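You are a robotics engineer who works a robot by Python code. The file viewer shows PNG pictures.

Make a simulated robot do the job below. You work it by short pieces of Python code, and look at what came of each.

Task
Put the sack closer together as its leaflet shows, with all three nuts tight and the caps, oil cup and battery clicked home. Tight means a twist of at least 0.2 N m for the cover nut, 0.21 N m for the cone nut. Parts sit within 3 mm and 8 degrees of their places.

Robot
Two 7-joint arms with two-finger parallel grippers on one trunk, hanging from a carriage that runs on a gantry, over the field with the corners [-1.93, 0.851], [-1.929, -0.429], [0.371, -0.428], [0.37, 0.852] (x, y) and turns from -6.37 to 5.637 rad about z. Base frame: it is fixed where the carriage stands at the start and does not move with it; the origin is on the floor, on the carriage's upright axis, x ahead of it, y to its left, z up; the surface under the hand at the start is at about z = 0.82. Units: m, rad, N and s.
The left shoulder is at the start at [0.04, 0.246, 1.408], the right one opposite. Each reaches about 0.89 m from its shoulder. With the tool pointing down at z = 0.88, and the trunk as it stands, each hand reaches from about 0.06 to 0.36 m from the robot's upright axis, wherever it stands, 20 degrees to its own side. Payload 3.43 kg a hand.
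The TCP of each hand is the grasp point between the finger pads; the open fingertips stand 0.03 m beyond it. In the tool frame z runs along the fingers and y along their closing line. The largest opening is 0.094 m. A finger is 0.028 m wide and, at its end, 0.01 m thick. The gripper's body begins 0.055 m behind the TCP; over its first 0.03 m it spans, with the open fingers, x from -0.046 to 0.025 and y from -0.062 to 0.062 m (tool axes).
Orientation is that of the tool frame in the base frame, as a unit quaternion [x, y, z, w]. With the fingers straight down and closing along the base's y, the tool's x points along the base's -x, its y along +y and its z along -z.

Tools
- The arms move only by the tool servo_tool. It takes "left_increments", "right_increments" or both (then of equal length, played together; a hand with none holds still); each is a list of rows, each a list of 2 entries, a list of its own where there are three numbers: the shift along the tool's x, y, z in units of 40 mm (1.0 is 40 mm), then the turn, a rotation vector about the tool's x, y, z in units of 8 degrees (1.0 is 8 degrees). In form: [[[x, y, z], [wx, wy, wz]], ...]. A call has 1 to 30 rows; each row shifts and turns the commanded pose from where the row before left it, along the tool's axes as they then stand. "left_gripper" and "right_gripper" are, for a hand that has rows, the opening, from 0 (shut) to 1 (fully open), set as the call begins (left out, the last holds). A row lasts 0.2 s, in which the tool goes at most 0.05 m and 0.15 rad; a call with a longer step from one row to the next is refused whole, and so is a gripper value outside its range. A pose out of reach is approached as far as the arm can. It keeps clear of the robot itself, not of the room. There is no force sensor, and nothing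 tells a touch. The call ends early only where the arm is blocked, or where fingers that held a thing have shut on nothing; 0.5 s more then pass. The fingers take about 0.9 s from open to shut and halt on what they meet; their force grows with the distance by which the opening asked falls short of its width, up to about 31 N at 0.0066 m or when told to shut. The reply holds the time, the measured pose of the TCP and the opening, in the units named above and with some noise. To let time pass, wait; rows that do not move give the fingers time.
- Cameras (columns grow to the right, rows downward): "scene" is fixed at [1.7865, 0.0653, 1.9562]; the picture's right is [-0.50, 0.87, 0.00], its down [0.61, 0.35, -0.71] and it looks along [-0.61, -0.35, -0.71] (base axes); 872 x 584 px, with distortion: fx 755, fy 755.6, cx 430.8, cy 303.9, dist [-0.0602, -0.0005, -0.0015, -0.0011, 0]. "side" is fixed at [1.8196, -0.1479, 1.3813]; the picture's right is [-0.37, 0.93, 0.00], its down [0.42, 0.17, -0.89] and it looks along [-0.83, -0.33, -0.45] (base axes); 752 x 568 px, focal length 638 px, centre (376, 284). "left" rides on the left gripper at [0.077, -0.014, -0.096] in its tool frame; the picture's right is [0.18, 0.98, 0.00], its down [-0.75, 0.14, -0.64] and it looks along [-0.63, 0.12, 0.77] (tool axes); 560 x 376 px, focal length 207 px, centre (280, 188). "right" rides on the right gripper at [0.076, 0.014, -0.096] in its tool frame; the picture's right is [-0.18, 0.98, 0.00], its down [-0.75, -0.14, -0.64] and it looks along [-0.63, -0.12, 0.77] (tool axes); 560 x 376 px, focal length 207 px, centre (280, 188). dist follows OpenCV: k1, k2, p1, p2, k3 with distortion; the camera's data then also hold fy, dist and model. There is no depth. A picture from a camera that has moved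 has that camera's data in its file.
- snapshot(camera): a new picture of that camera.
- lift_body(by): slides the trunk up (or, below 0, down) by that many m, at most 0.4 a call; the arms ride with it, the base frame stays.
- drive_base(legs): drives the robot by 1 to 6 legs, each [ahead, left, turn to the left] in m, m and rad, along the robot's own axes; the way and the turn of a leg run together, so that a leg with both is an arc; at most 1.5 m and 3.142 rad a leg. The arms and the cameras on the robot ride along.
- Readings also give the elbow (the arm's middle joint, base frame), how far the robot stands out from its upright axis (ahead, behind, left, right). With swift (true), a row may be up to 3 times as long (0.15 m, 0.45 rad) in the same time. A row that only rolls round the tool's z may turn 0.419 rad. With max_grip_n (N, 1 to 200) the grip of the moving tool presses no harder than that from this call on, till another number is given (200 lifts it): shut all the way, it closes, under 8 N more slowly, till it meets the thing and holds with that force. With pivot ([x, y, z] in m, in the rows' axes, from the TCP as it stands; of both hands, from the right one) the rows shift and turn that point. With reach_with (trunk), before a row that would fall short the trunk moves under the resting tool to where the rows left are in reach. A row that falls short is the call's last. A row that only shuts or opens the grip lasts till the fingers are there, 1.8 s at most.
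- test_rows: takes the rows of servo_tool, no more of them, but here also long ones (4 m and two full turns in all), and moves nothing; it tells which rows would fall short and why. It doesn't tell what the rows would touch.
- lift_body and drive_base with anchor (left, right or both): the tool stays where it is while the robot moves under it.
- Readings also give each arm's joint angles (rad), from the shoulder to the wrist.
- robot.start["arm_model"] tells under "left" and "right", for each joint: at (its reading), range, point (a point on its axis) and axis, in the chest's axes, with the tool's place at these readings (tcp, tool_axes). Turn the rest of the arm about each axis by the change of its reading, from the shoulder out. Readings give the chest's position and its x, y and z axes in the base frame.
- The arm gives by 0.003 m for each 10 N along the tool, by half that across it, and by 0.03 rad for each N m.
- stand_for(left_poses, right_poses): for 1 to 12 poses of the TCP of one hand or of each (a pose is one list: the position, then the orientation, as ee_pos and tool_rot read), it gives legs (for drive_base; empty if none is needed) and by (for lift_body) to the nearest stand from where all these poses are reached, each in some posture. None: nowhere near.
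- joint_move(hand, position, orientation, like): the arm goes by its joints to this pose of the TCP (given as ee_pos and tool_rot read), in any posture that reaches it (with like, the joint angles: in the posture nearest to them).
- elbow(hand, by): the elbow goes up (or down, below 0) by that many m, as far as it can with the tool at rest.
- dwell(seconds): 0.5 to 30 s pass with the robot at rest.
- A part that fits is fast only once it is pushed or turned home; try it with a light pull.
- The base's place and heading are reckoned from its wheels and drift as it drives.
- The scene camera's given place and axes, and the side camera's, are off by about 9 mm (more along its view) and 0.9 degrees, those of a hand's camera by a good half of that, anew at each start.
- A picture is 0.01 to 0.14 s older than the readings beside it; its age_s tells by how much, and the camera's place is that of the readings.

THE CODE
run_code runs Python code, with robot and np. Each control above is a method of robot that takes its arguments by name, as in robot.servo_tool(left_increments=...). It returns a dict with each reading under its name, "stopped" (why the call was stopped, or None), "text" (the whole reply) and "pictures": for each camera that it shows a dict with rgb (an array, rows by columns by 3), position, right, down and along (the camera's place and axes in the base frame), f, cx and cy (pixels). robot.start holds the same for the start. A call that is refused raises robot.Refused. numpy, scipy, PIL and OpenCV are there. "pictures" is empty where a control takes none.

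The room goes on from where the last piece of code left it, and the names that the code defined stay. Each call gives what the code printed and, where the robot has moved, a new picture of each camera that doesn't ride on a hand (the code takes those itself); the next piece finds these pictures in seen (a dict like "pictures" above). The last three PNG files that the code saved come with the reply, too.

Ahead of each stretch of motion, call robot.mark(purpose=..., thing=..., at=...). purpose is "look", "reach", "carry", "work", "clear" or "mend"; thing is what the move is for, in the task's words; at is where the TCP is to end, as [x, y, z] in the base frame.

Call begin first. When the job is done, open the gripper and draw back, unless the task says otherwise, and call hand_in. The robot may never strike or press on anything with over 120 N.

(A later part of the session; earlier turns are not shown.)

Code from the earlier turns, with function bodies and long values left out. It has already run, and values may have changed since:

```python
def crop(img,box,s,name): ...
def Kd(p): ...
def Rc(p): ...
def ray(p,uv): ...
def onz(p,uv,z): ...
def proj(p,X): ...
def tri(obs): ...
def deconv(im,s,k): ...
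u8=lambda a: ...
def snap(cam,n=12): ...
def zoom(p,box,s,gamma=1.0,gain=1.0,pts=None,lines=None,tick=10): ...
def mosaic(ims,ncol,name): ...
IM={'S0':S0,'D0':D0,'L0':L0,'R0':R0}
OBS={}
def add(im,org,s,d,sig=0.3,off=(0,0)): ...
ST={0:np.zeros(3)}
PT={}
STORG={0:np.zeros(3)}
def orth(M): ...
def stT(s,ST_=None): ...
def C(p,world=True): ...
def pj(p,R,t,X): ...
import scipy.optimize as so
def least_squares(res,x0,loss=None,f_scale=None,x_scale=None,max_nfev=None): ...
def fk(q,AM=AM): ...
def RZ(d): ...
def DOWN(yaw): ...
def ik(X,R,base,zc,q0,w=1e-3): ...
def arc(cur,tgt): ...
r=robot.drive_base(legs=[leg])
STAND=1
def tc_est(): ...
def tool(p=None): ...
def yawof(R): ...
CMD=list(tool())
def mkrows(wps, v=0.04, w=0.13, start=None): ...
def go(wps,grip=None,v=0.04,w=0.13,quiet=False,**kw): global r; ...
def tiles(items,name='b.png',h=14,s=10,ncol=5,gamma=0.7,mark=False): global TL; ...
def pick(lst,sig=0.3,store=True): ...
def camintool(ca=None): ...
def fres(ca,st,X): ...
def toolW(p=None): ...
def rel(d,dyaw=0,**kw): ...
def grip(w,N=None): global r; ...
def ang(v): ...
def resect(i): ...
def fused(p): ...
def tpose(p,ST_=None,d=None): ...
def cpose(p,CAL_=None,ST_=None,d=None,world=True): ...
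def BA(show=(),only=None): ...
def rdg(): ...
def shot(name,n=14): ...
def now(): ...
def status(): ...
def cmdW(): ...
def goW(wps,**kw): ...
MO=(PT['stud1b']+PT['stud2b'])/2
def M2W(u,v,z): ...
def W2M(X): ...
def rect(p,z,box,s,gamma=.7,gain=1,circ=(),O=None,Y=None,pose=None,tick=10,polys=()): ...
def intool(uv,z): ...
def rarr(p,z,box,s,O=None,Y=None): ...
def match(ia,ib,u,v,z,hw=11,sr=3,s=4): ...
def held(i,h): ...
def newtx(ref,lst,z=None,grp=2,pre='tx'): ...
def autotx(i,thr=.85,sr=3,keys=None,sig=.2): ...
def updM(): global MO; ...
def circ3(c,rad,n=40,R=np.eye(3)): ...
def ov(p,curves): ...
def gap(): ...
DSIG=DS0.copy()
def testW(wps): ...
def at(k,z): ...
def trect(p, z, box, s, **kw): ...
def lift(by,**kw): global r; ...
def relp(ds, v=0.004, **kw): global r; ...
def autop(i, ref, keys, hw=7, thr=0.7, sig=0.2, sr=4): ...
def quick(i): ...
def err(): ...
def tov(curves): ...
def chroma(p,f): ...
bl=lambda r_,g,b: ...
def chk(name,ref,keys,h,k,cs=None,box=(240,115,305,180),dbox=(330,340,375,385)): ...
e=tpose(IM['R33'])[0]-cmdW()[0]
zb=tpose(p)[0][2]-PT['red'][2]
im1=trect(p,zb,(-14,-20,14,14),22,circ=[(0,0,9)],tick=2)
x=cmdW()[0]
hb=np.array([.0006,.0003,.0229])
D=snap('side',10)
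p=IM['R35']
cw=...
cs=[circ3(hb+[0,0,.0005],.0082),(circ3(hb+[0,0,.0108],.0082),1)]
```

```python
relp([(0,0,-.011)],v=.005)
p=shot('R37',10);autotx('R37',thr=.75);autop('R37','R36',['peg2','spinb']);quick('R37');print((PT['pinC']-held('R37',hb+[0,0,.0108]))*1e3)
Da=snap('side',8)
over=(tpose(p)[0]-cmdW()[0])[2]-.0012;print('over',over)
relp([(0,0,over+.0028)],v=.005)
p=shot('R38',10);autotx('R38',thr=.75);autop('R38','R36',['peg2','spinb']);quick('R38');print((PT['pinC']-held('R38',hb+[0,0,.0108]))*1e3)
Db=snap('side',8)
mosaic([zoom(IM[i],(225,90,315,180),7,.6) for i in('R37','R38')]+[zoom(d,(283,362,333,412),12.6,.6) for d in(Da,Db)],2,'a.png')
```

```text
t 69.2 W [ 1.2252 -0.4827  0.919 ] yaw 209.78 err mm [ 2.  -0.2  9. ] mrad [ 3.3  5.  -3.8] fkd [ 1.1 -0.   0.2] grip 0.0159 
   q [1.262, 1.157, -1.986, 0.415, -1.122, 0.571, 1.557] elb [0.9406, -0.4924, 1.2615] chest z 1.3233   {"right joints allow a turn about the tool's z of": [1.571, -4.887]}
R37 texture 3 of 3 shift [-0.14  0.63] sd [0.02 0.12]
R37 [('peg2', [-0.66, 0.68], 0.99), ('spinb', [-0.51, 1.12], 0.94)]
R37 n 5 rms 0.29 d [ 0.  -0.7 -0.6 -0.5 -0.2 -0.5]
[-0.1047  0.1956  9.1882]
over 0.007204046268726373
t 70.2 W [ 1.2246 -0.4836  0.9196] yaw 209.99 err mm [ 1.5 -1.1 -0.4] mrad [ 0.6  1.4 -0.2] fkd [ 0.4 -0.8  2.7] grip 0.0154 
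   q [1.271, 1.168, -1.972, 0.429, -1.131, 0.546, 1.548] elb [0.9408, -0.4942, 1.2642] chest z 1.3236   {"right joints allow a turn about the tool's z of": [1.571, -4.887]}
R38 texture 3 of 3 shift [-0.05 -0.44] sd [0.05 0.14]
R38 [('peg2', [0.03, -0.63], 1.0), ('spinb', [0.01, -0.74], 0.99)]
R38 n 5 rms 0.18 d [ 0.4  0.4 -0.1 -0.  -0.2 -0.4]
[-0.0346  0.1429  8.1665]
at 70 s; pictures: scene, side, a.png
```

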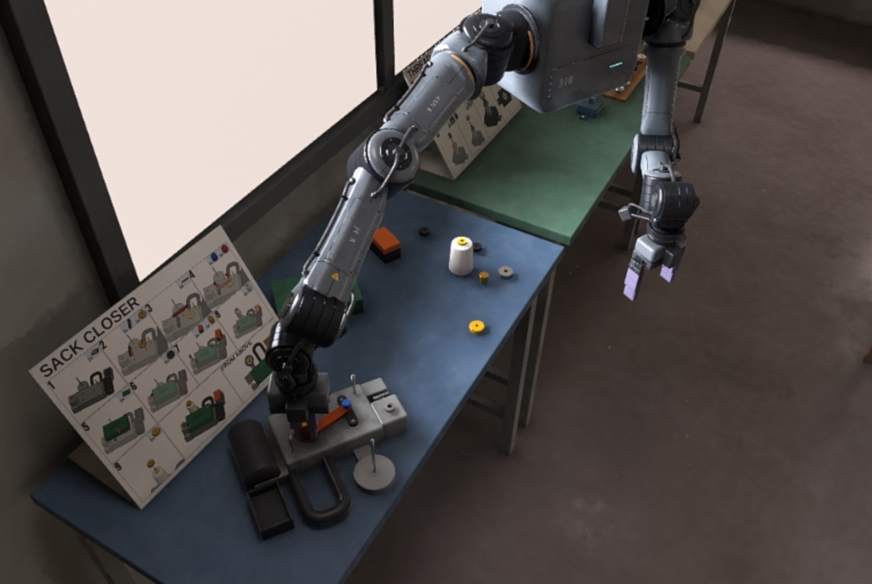

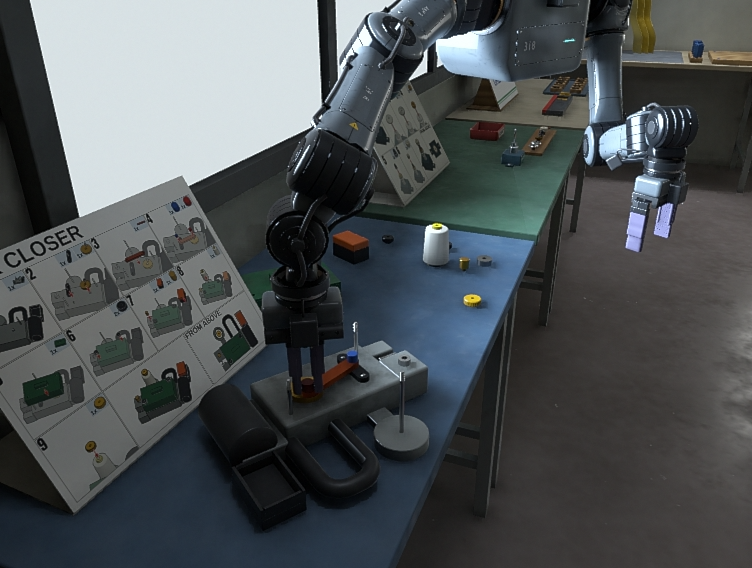

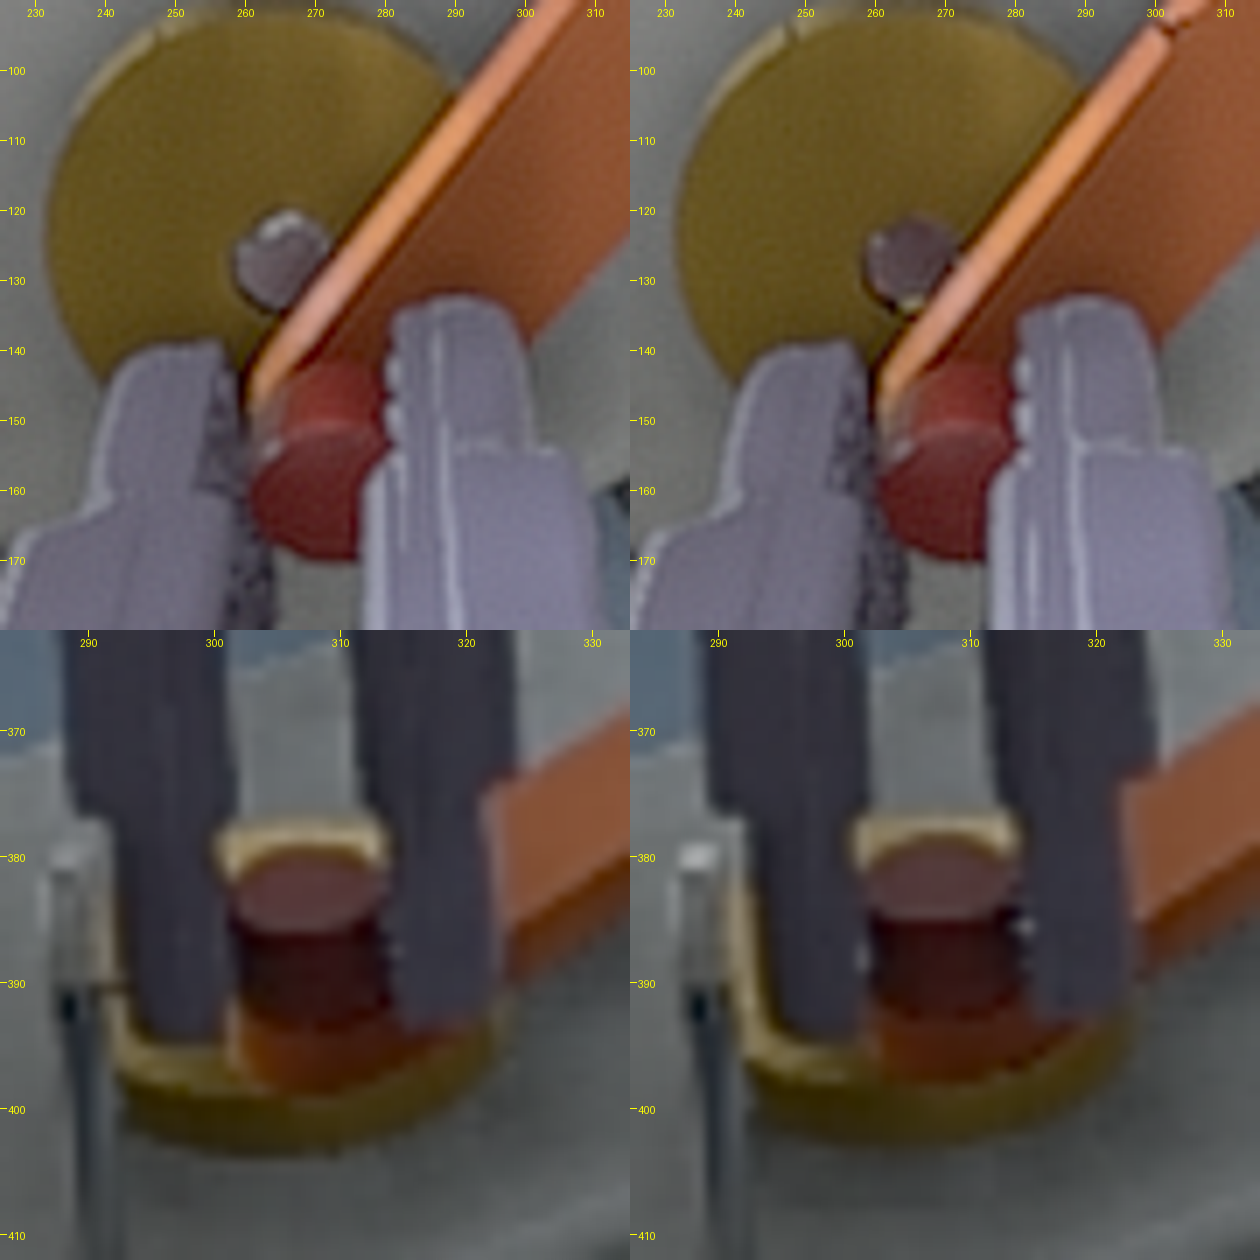

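```python
relp([(0,0,-.005)],v=.005)
robot.mark(purpose='clear',thing='red cap',at=(CMD[0]+[0,0,.06]).tolist())
relp([(0,0,.002)],grip=0.032,v=.01)
p=shot('R39',8);autotx('R39',thr=.75);autop('R39','R36',['peg2','spinb']);quick('R39');zoom(p,(200,10,400,190),4,.6).save('c.png')
def basepose():
    B=np.array(r['chest axes']);return np.array([r['chest position'][0],r['chest position'][1],np.arctan2(B[0,1],B[0,0])])
def carryT(b0,b1):
    A=RZ(np.degrees(b1[2]-b0[2]));return A,np.r_[b1[:2],0]-A@np.r_[b0[:2],0]
def predrive(X,yaw,tgt):
    A,b=carryT(np.array([tgt[0],tgt[1],np.radians(tgt[2])]),basepose());return A@np.array(X)+b,A@(DOWN(yaw) if np.isscalar(yaw) else yaw)
def drive(*tgts):
    global r,STAND
    b0=basepose();z0=r['chest position'][2];cur=b0;legs=[]
    for t in tgts:
        t=np.array([t[0],t[1],np.radians(t[2])]);legs.append(arc(cur,t));cur=t
    r=robot.drive_base(legs=legs);b1=basepose();A,b=carryT(b0,b1)
    CMD[0],CMD[1]=A@CMD[0]+b,A@CMD[1]
    A0,bb=stT(STAND);o=np.r_[b1[:2],0];e=A0@o+bb-o
    n=STAND+1;STORG[n]=o;ST[n]=np.array([e[0],e[1],ST[STAND][2]]);STAND=n
    print('base',b1[:2],np.degrees(b1[2]).round(2),'left',r['left_ee_pos']);status()
cc=(PT['covA']+PT['covB'])/2;yv=ang(PT['cov3']-PT['cov2']);print(cc,yv)
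B=(0.30,-0.20,30);X,Rr=predrive(at(cc,.985),yv,B);print(X,yawof(Rr))
robot.mark(purpose='reach',thing='cover',at=at(cc,.892).tolist())
x=cmdW()[0]
goW([(at(x,.965),210),(X,Rr)],w=.145)
drive(B)
p=shot('R40');zoom(p,(0,0,560,376),2.5,tick=20,gamma=.7).save('a.png')
tiles([('R40',k) for k in('covA','covB','cov1','cov2','cov3','leafc','bat1','bat4')],mark=True,ncol=4,h=16)
```

```text
t 70.9 W [ 1.2245 -0.4835  0.919 ] yaw 209.91 err mm [ 1.3 -1.   4. ] mrad [ 2.1  2.4 -1.5] fkd [ 0.6 -0.7  0.9] grip 0.0154 
   q [1.262, 1.161, -1.977, 0.419, -1.124, 0.56, 1.552] elb [0.942, -0.4919, 1.2628] chest z 1.324   {"right joints allow a turn about the tool's z of": [1.571, -4.887]}
t 71.8 W [ 1.2237 -0.4836  0.9189] yaw 209.94 err mm [ 0.6 -1.1  1.9] mrad [ 1.3  3.5 -1. ] fkd [0.5 1.  0.8] grip 0.0314 
   q [1.264, 1.168, -1.965, 0.433, -1.127, 0.546, 1.552] elb [0.9407, -0.4906, 1.2634] chest z 1.3238   {"right joints allow a turn about the tool's z of": [1.571, -4.887]}
R39 texture 3 of 3 shift [ 0.19 -0.68] sd [0.06 0.15]
R39 [('peg2', [-0.39, -0.55], 0.99), ('spinb', [-0.45, -0.33], 0.98)]
R39 n 5 rms 0.28 d [ 0.5  0.5 -0.7 -0.1 -0.4 -1.1]
[ 0.9022 -0.6961  0.8591] 316.53784361613276
[ 1.1433 -0.5044  0.985 ] 348.9170047631218
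t 75.9 W [ 1.1448 -0.5053  0.9862] yaw 348.96 err mm [ 1.5 -1.   1.2] mrad [4.5 1.5 0.7] fkd [ 0.1 -0.9  0.8] grip 0.0314 
   q [1.707, 1.674, -1.925, 1.239, -1.356, 0.063, -0.714] elb [0.9056, -0.6484, 1.3112] chest z 1.3235   {"right joints allow a turn about the tool's z of": [3.665, -2.269]}
base [ 0.3006 -0.2032] 30.43 left [0.6606, -0.0461, 0.9323]
t 78.3 W [ 0.9053 -0.6974  0.9865] yaw 316.93 err mm [-0.4 -1.1  1.5] mrad [ 4.9 -2.9 -0.8] fkd [ 0.7 -1.   0.6] grip 0.0314 
   q [1.705, 1.674, -1.923, 1.241, -1.358, 0.061, -0.712] elb [0.6282, -0.6879, 1.3119] chest z 1.3236   {}
at 78 s; pictures: scene, side, c.png, a.png, b.png
```

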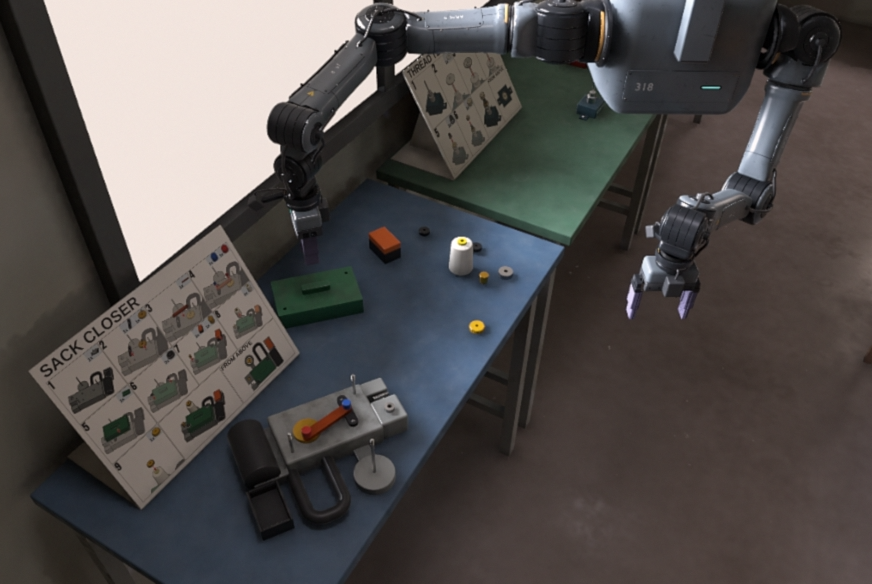

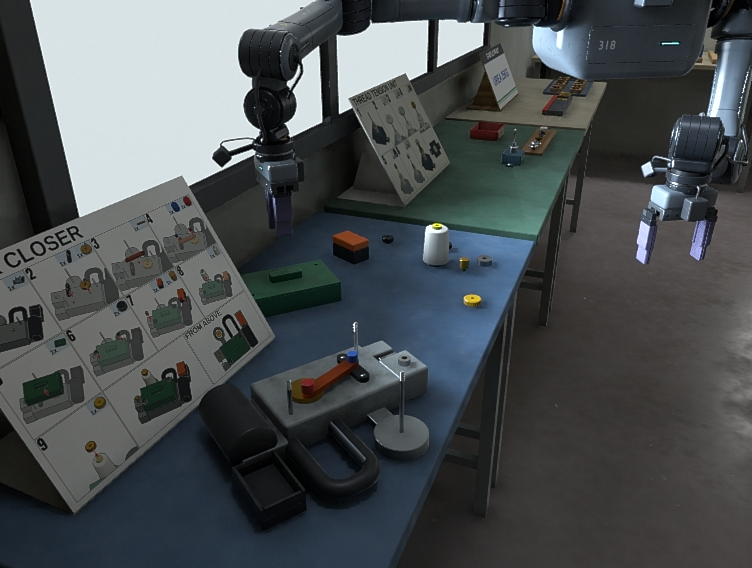

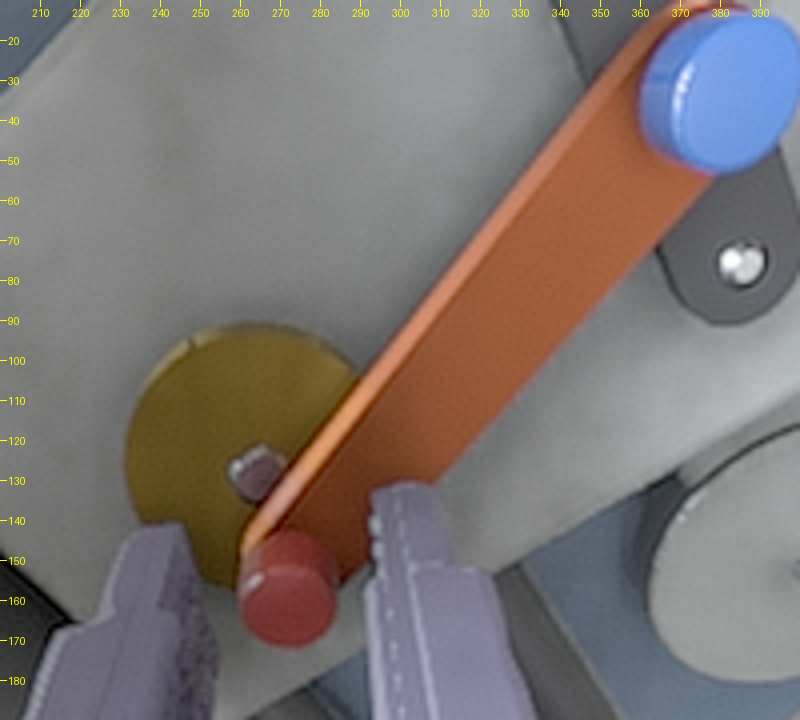

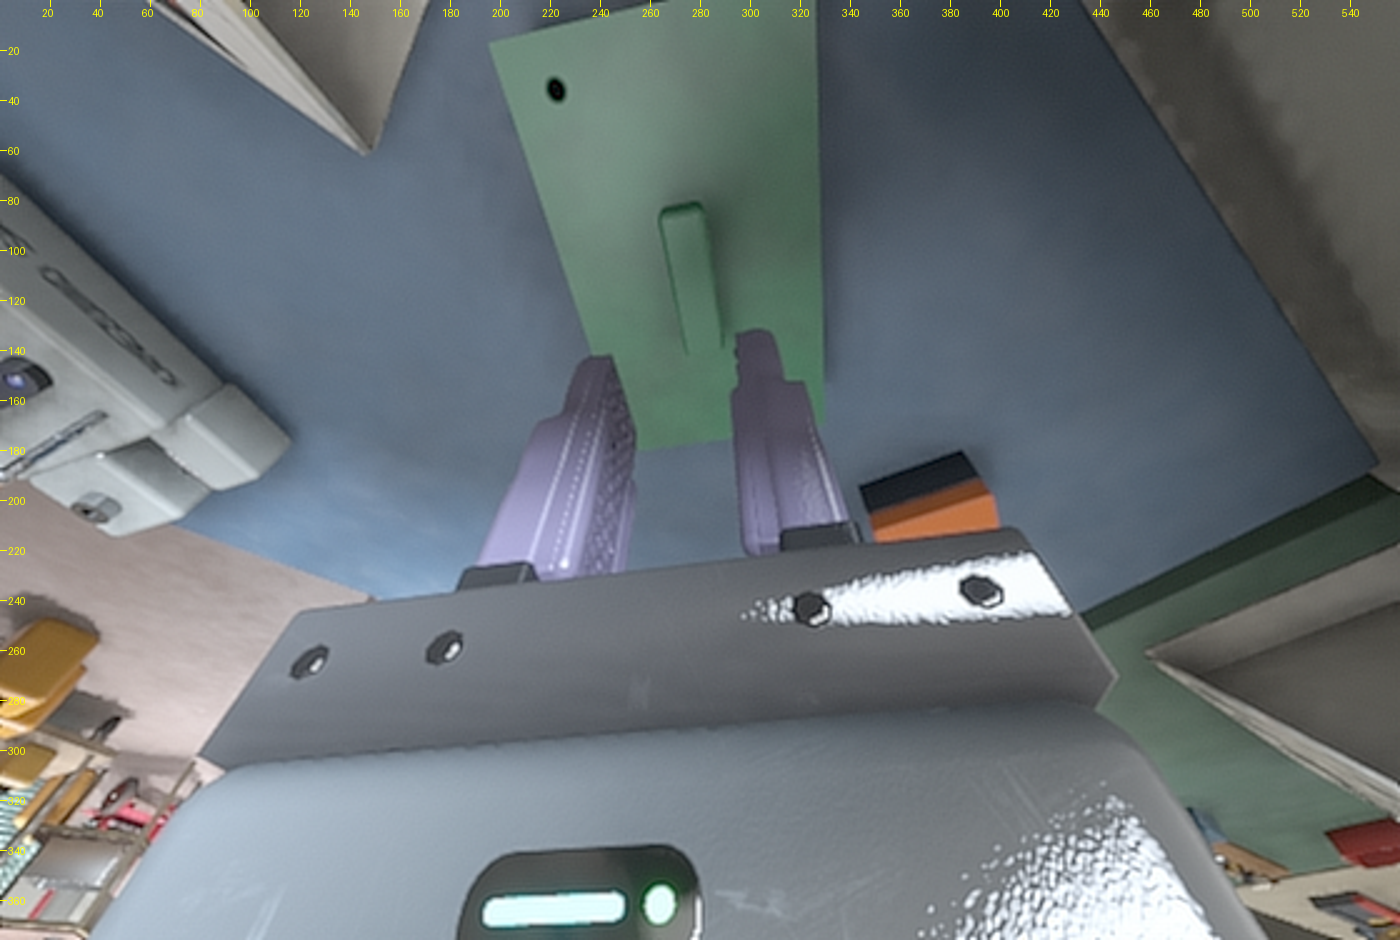

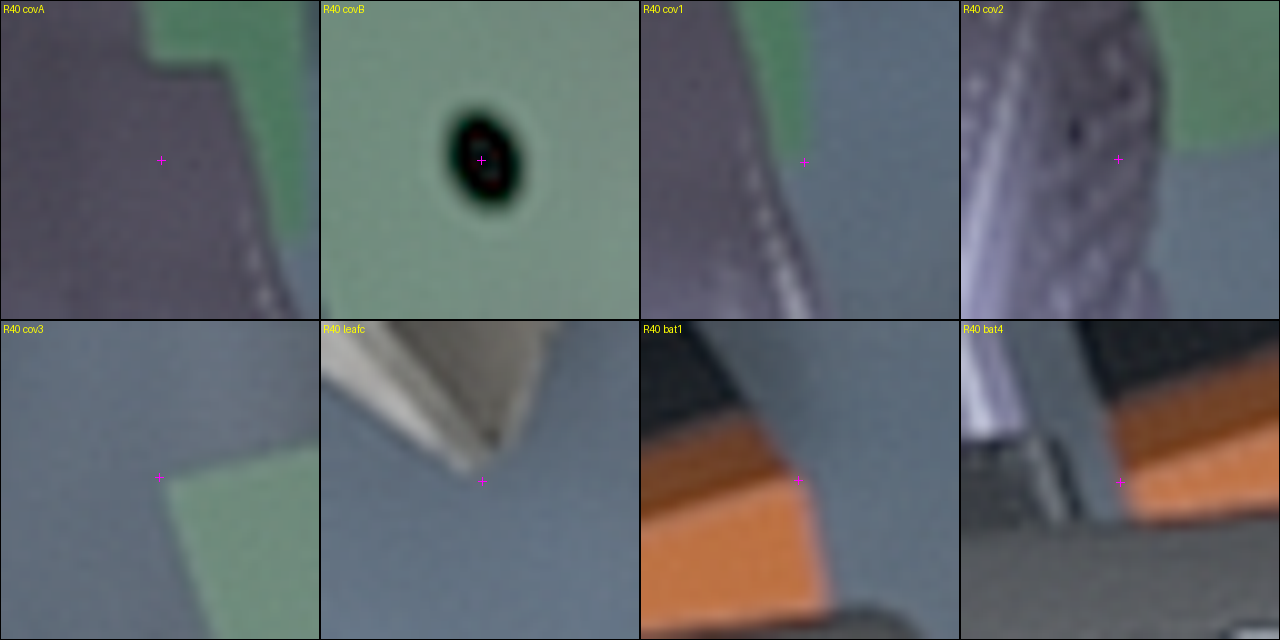

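```python
pick([(484,160,.2),(803,160,.5),(162,480,.3),(475,477,.5),(803,477,.4),(1123,478,.4)])
def locate(i):
    # new stand: fit its odometry error from picture i
    p=IM[i];s_=p['stand'];o=[(PT[k],uv,s) for (a,k),(uv,s) in OBS.items() if a==i and k in PT]
    X=np.array([a[0] for a in o]);uv=np.array([a[1] for a in o]);s=np.array([a[2] for a in o]);s0=ST[s_].copy()
    f=lambda x:np.r_[((pj(p,*cpose(p,ST_={s_:s0+x[6:]},d=x[:6]),X)-uv)/s[:,None]).ravel(),x[:6]/DSIG,x[6:]/.005]
    x=so.least_squares(f,np.zeros(9),x_scale=1e-3);p['d']=x.x[:6];ST[s_]=s0+x.x[6:];print(i,'n',len(o),'rms',(x.fun[:-9].reshape(-1,2)*s[:,None]).std().round(2),'d',(x.x[:6]*1e3).round(1),'stand',(ST[s_]*1e3).round(1))
locate('R40')
rect(IM['R40'],.872,(-45,-25,45,25),10,O=cc,Y=yv,tick=5).save('c.png')
e=tpose(IM['R40'])[0]-cmdW()[0];print(e)
goW([(at(cc,.892)-.8*e,yv)],grip=0.04,v=.03)
p=shot('R41');zoom(p,(0,0,560,376),2.5,tick=20,gamma=.7).save('a.png')
tiles([('R41',k) for k in('covA','covB','cov1','cov2','cov3','leafc')],mark=True,ncol=3,h=20)
```

```text
R40 n 6 rms 0.34 d [ 0.   0.   0.1 -0.   0.7 -0.2] stand [-2.5  1.2  0. ]
[-0.0004 -0.0011  0.0016]
t 79.7 W [ 0.9024 -0.6955  0.8926] yaw 316.31 err mm [-0.2 -0.3  1.9] mrad [ 7.2  3.9 -4. ] fkd [ 0.9 -0.6  0.1] grip 0.0394 
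   q [1.497, 1.555, -2.121, 1.182, -0.984, 0.229, -0.583] elb [0.6559, -0.6691, 1.3015] chest z 1.3236   {"right joints allow a turn about the tool's z of": [3.491, -2.269]}
at 80 s; pictures: scene, side, c.png, a.png, b.png
```

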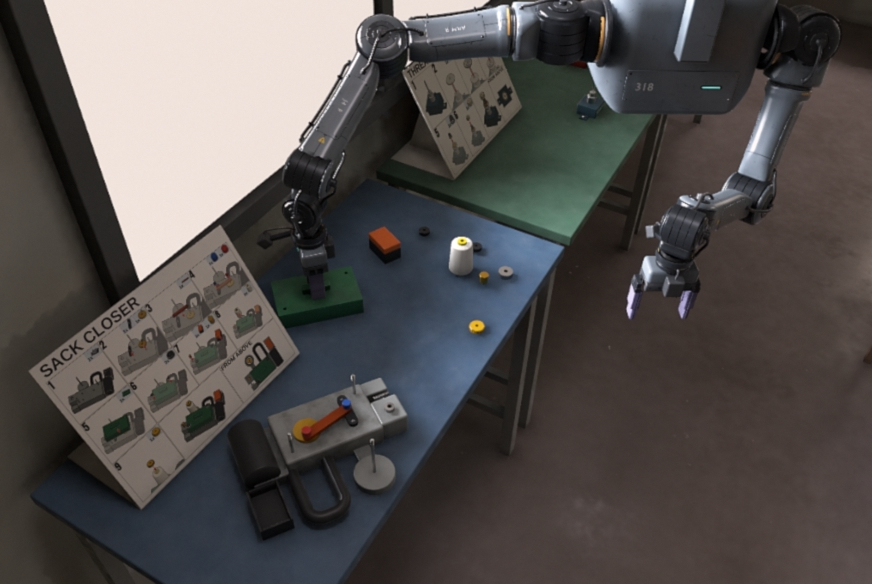

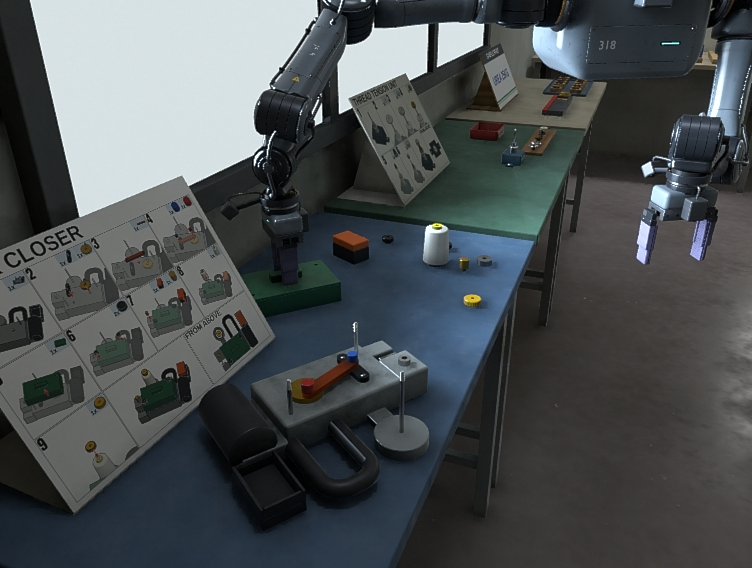

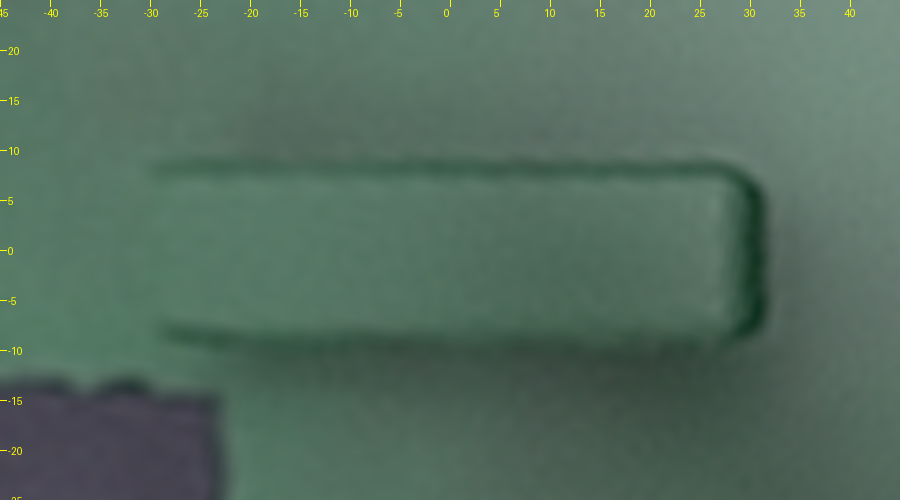

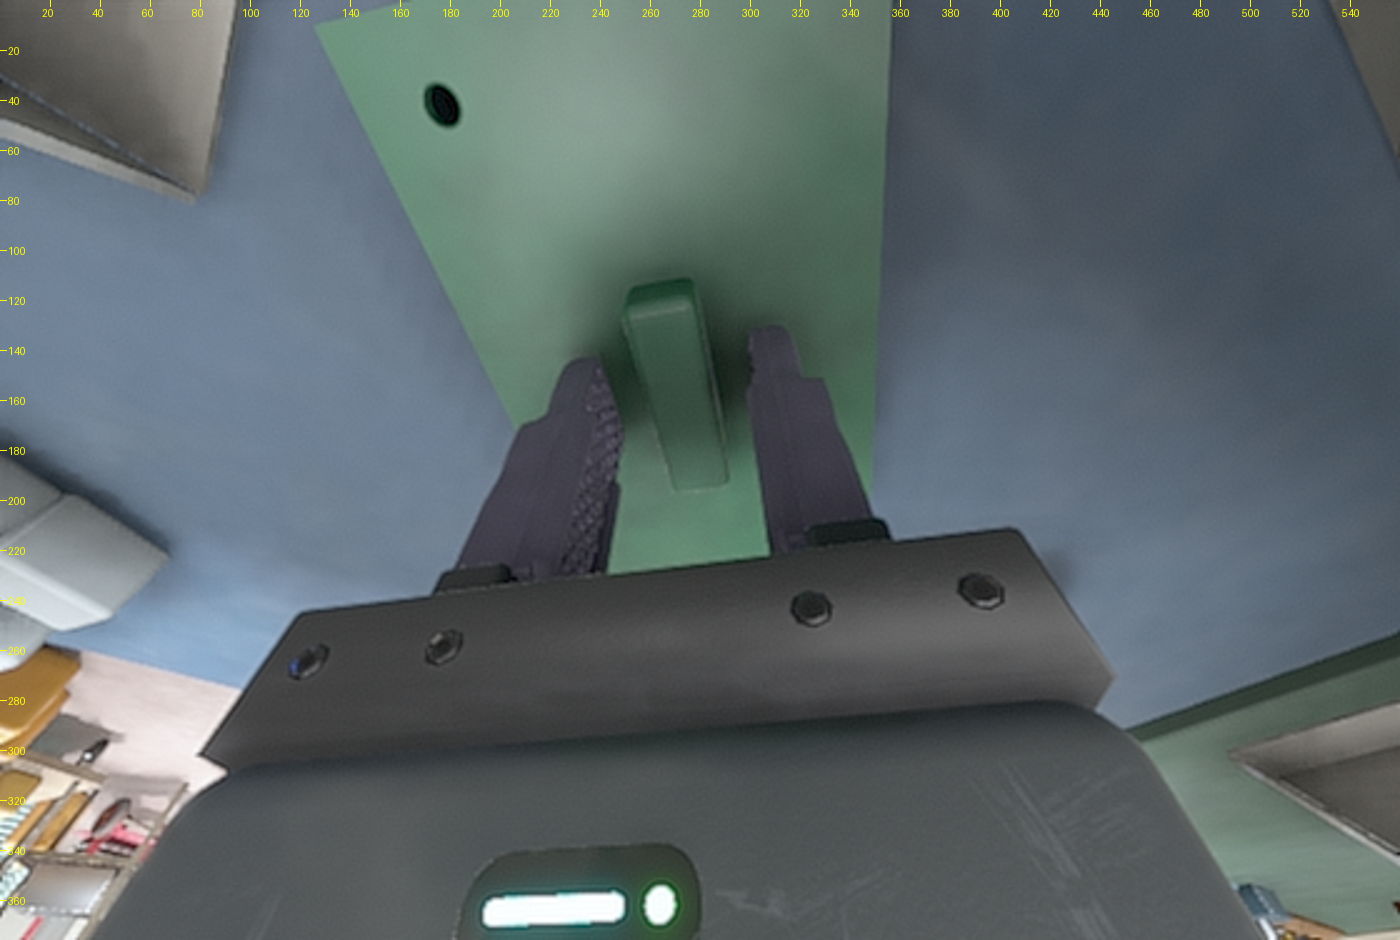

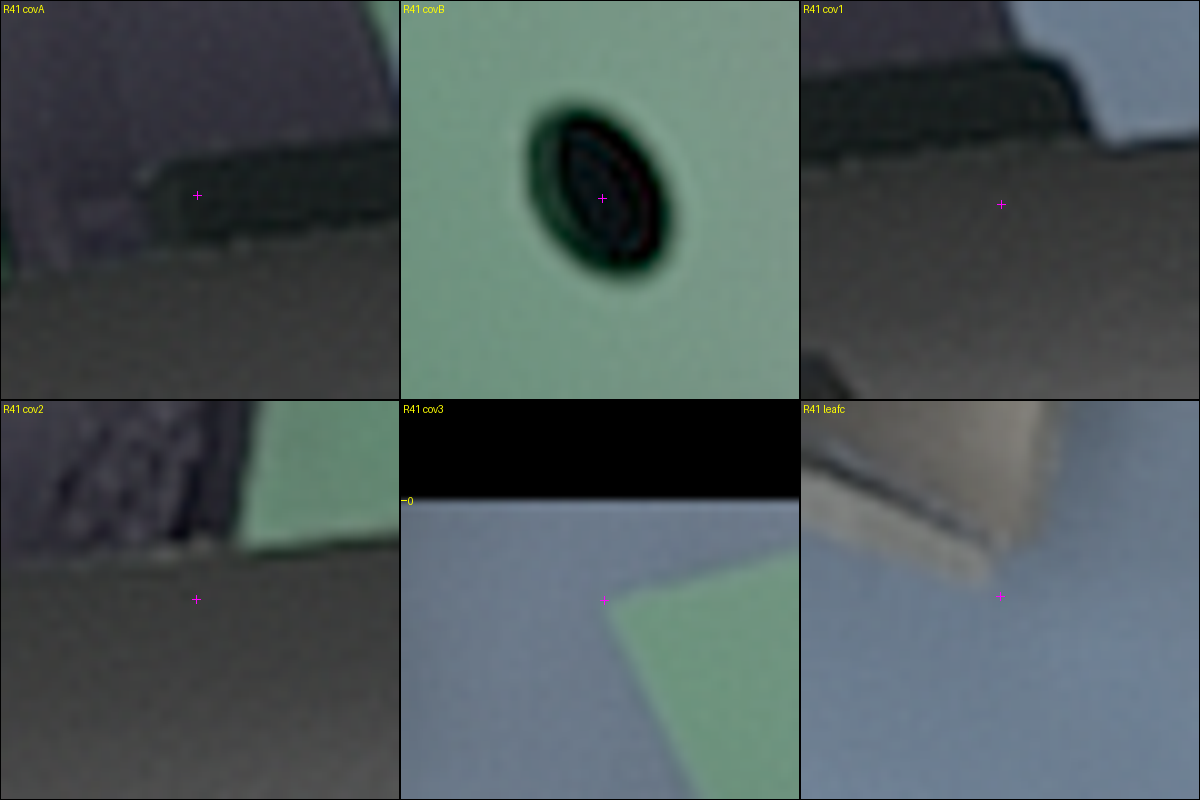

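```python
pick([(600,192,.15),(605,597,.3),(988,592,.7)]);BA(['covA','covB','stud1','stud2'],only=['R40','R41']);updM()
zc=tpose(IM['R41'])[0][2]-PT['covA'][2];print(zc,np.linalg.norm(PT['covA']-PT['covB']),np.linalg.norm(PT['stud1']-PT['stud2']))
tt,Rt=tpose(IM['R41']);print([Rt.T@(PT[k]-tt) for k in('covA','covB','cov3')])
grip(0)
p=shot('R42')
dyaw=ang(PT['stud2']-PT['stud1'])-ang(PT['covB']-PT['covA']);ycov=yv+dyaw;print(ycov)
B=(0.368,-0.39,51);X,Rr=predrive(at(MO,1.005),ycov,B);print(X,yawof(Rr))
x=cmdW()[0]
path=[(x+[-.002,.004,.035],yv),((0.92,-0.59,.99),yv-4),(X,Rr)]
testW(path+[(X-[0,0,.07],Rr)])
trect(p,zc,(-60,-95,60,30),8,circ=[(36.4,-71.8,4)],tick=10,polys=[[(-54,30),(-54,-88),(54,-88),(54,30)]]).save('a.png')
```

```text
chi2 365.9 dof 683
right [ 3.8   2.47  1.03  5.25  6.05 -6.19] sd [0.2 0.4 0.6 1.  0.9 0.8] stands {1: [-2.5, 0.7, 0.5], 2: [-3.1, 0.5, 1.0]}
R40 rms 0.17 d [ 0.1 -0.1  0.1 -0.1  0.4 -0. ] []
R41 rms 0.12 d [-0.1  0.1 -0.  -0.1  0.   0.1] []
covA [ 0.8255 -0.6729  0.8594] [1.5 1.2 0.7]
covB [ 0.9795 -0.7197  0.8593] [1.6 1.5 0.7]
stud1 [ 1.0993 -0.4691  0.9206] [1.3 1.6 0.7]
stud2 [ 1.2595 -0.4907  0.9206] [1.4 2.  0.7]
0.033214114745072965 0.16095875937586435 0.1617447049169693
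[array([-0.0709,  0.0366,  0.0337]), array([ 0.0728, -0.0358,  0.0328]), array([ 0.0889, -0.0537,  0.0326])]
t 80.4 W [ 0.9022 -0.696   0.8927] yaw 316.45 err mm [-0.3 -0.6  2. ] mrad [ 6.5  2.8 -2.5] fkd [ 1.  -0.3  0.1] grip 0.0176 
   q [1.497, 1.555, -2.121, 1.182, -0.984, 0.229, -0.585] elb [0.6559, -0.6691, 1.3015] chest z 1.3236   {"right joints allow a turn about the tool's z of": [3.491, -2.269]}
325.76171174864425
[ 1.0287 -0.5722  1.005 ] 305.1860055499478
every row is in reach
at 80 s; pictures: scene, side, a.png
```

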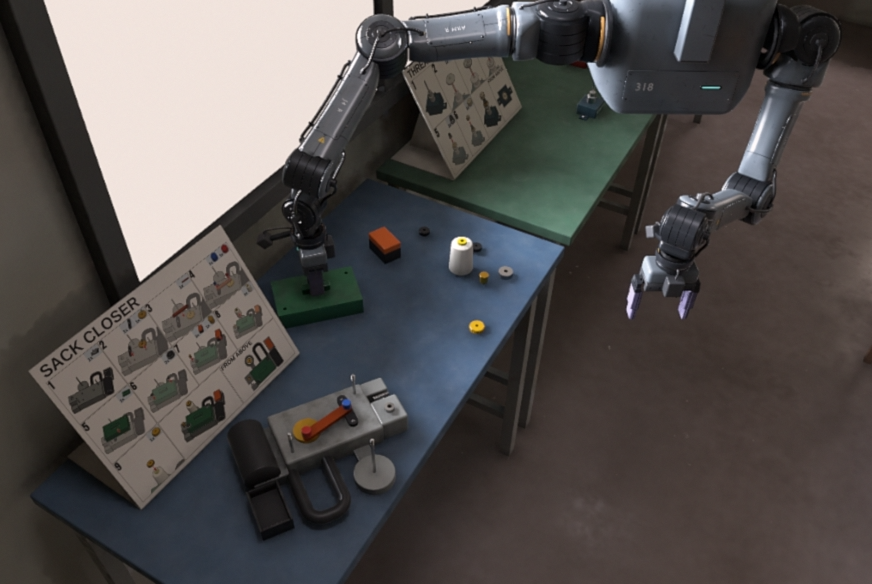

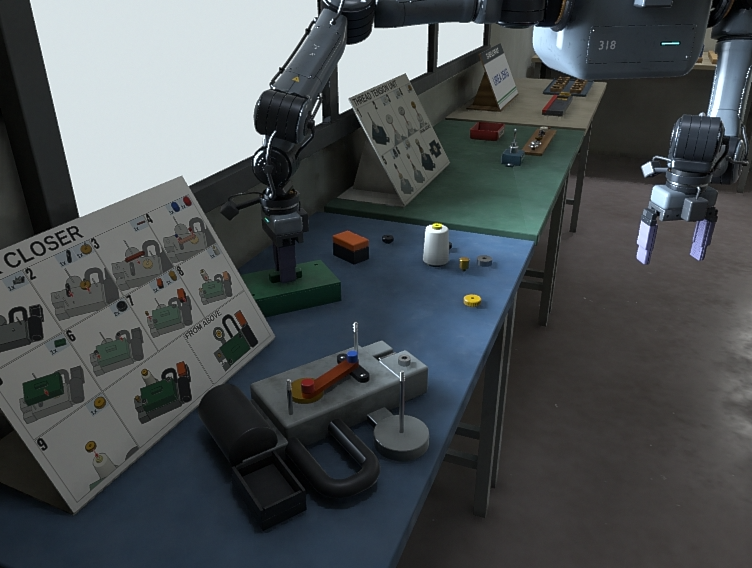

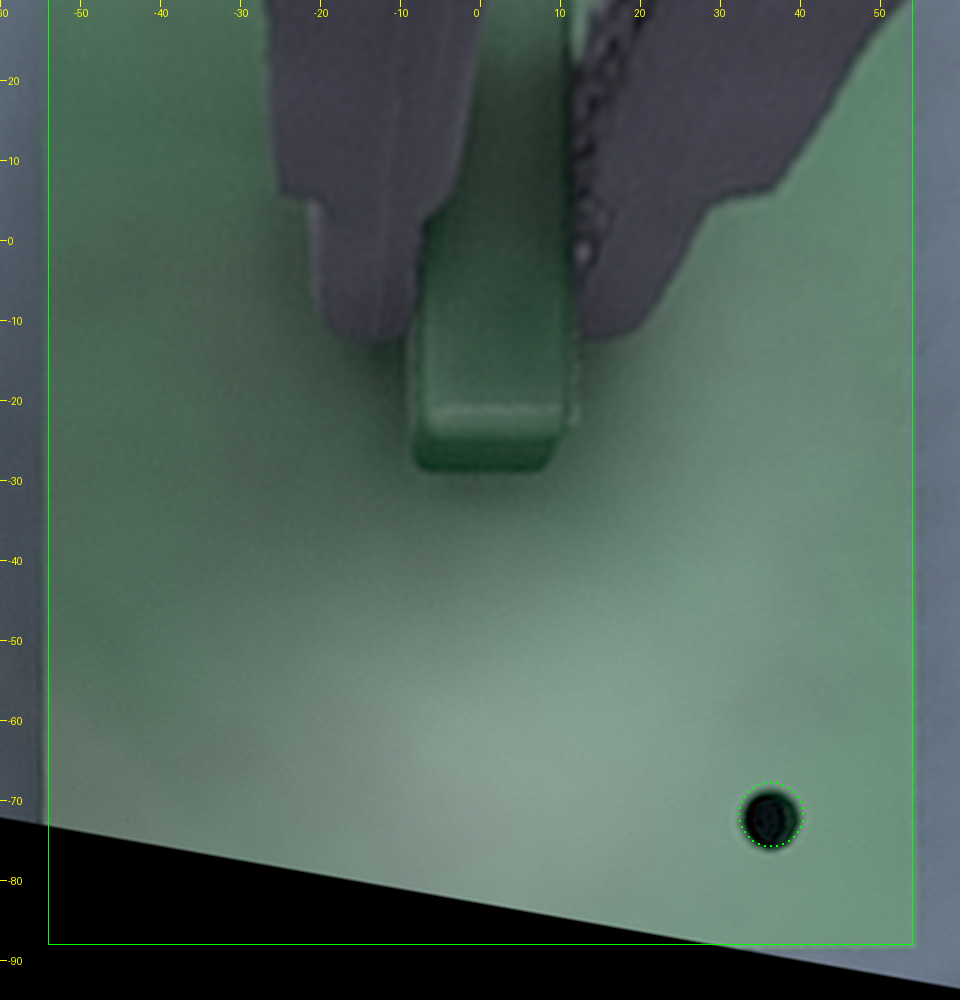

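```python
robot.mark(purpose='carry',thing='cover',at=at(MO,.941).tolist())
goW(path,v=.035)
drive(B)
p=shot('R43');zoom(p,(0,0,560,376),2.5,tick=20,gamma=.7).save('a.png')
tiles([('R43',k) for k in('spin','spinb','leafc','tray_o2','tray_o3','cone')],mark=True,ncol=3,h=20)
hCB=np.array([.0724,-.0363,.0328]);hCA=np.array([-.0713,.0367,.0337])
def covcurves(i):
    c=(hCA+hCB)/2;top=[held(i,c+[a*.0880,b*.0542,-a*.0004]) for a,b in((1,1),(1,-1),(-1,-1),(-1,1),(1,1))]
    return [np.array(top),(np.array(top)[:3]-[0,0,.0385],1),(circ3(held(i,hCA),.004),2),(circ3(held(i,hCB),.004),2)]
D=snap('side',8);D['stand']=0;S=snap('scene',8);S['stand']=0
mosaic([zoom(D,(235,270,415,440),4.5,.6,lines=ov(D,covcurves('R43'))),zoom(S,(240,330,395,475),5.2,.6,lines=ov(S,covcurves('R43')))],2,'c.png')
```

```text
t 82.7 W [ 1.0283 -0.5721  1.0066] yaw 305.20 err mm [-0.4  0.1  1.6] mrad [ 0.8 -1.6  0.2] fkd [ 1.2 -1.   1.2] grip 0.0176 
   q [1.658, 1.18, -1.963, 0.859, -1.351, 0.227, -0.384] elb [0.7473, -0.5751, 1.3248] chest z 1.3243   {"right joints allow a turn about the tool's z of": [3.491, -2.793]}
base [ 0.3664 -0.3909] 50.92 left [0.6477, -0.1188, 0.9327]
t 84.6 W [ 1.1786 -0.481   1.0079] yaw 325.67 err mm [ 0.8 -0.3  2.9] mrad [ 1.7 -3.4 -0.3] fkd [ 0.6 -0.8 -0.3] grip 0.0176 
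   q [1.658, 1.18, -1.962, 0.857, -1.351, 0.227, -0.386] elb [0.9166, -0.5839, 1.3226] chest z 1.324   {}
at 85 s; pictures: scene, side, a.png, b.png, c.png
```

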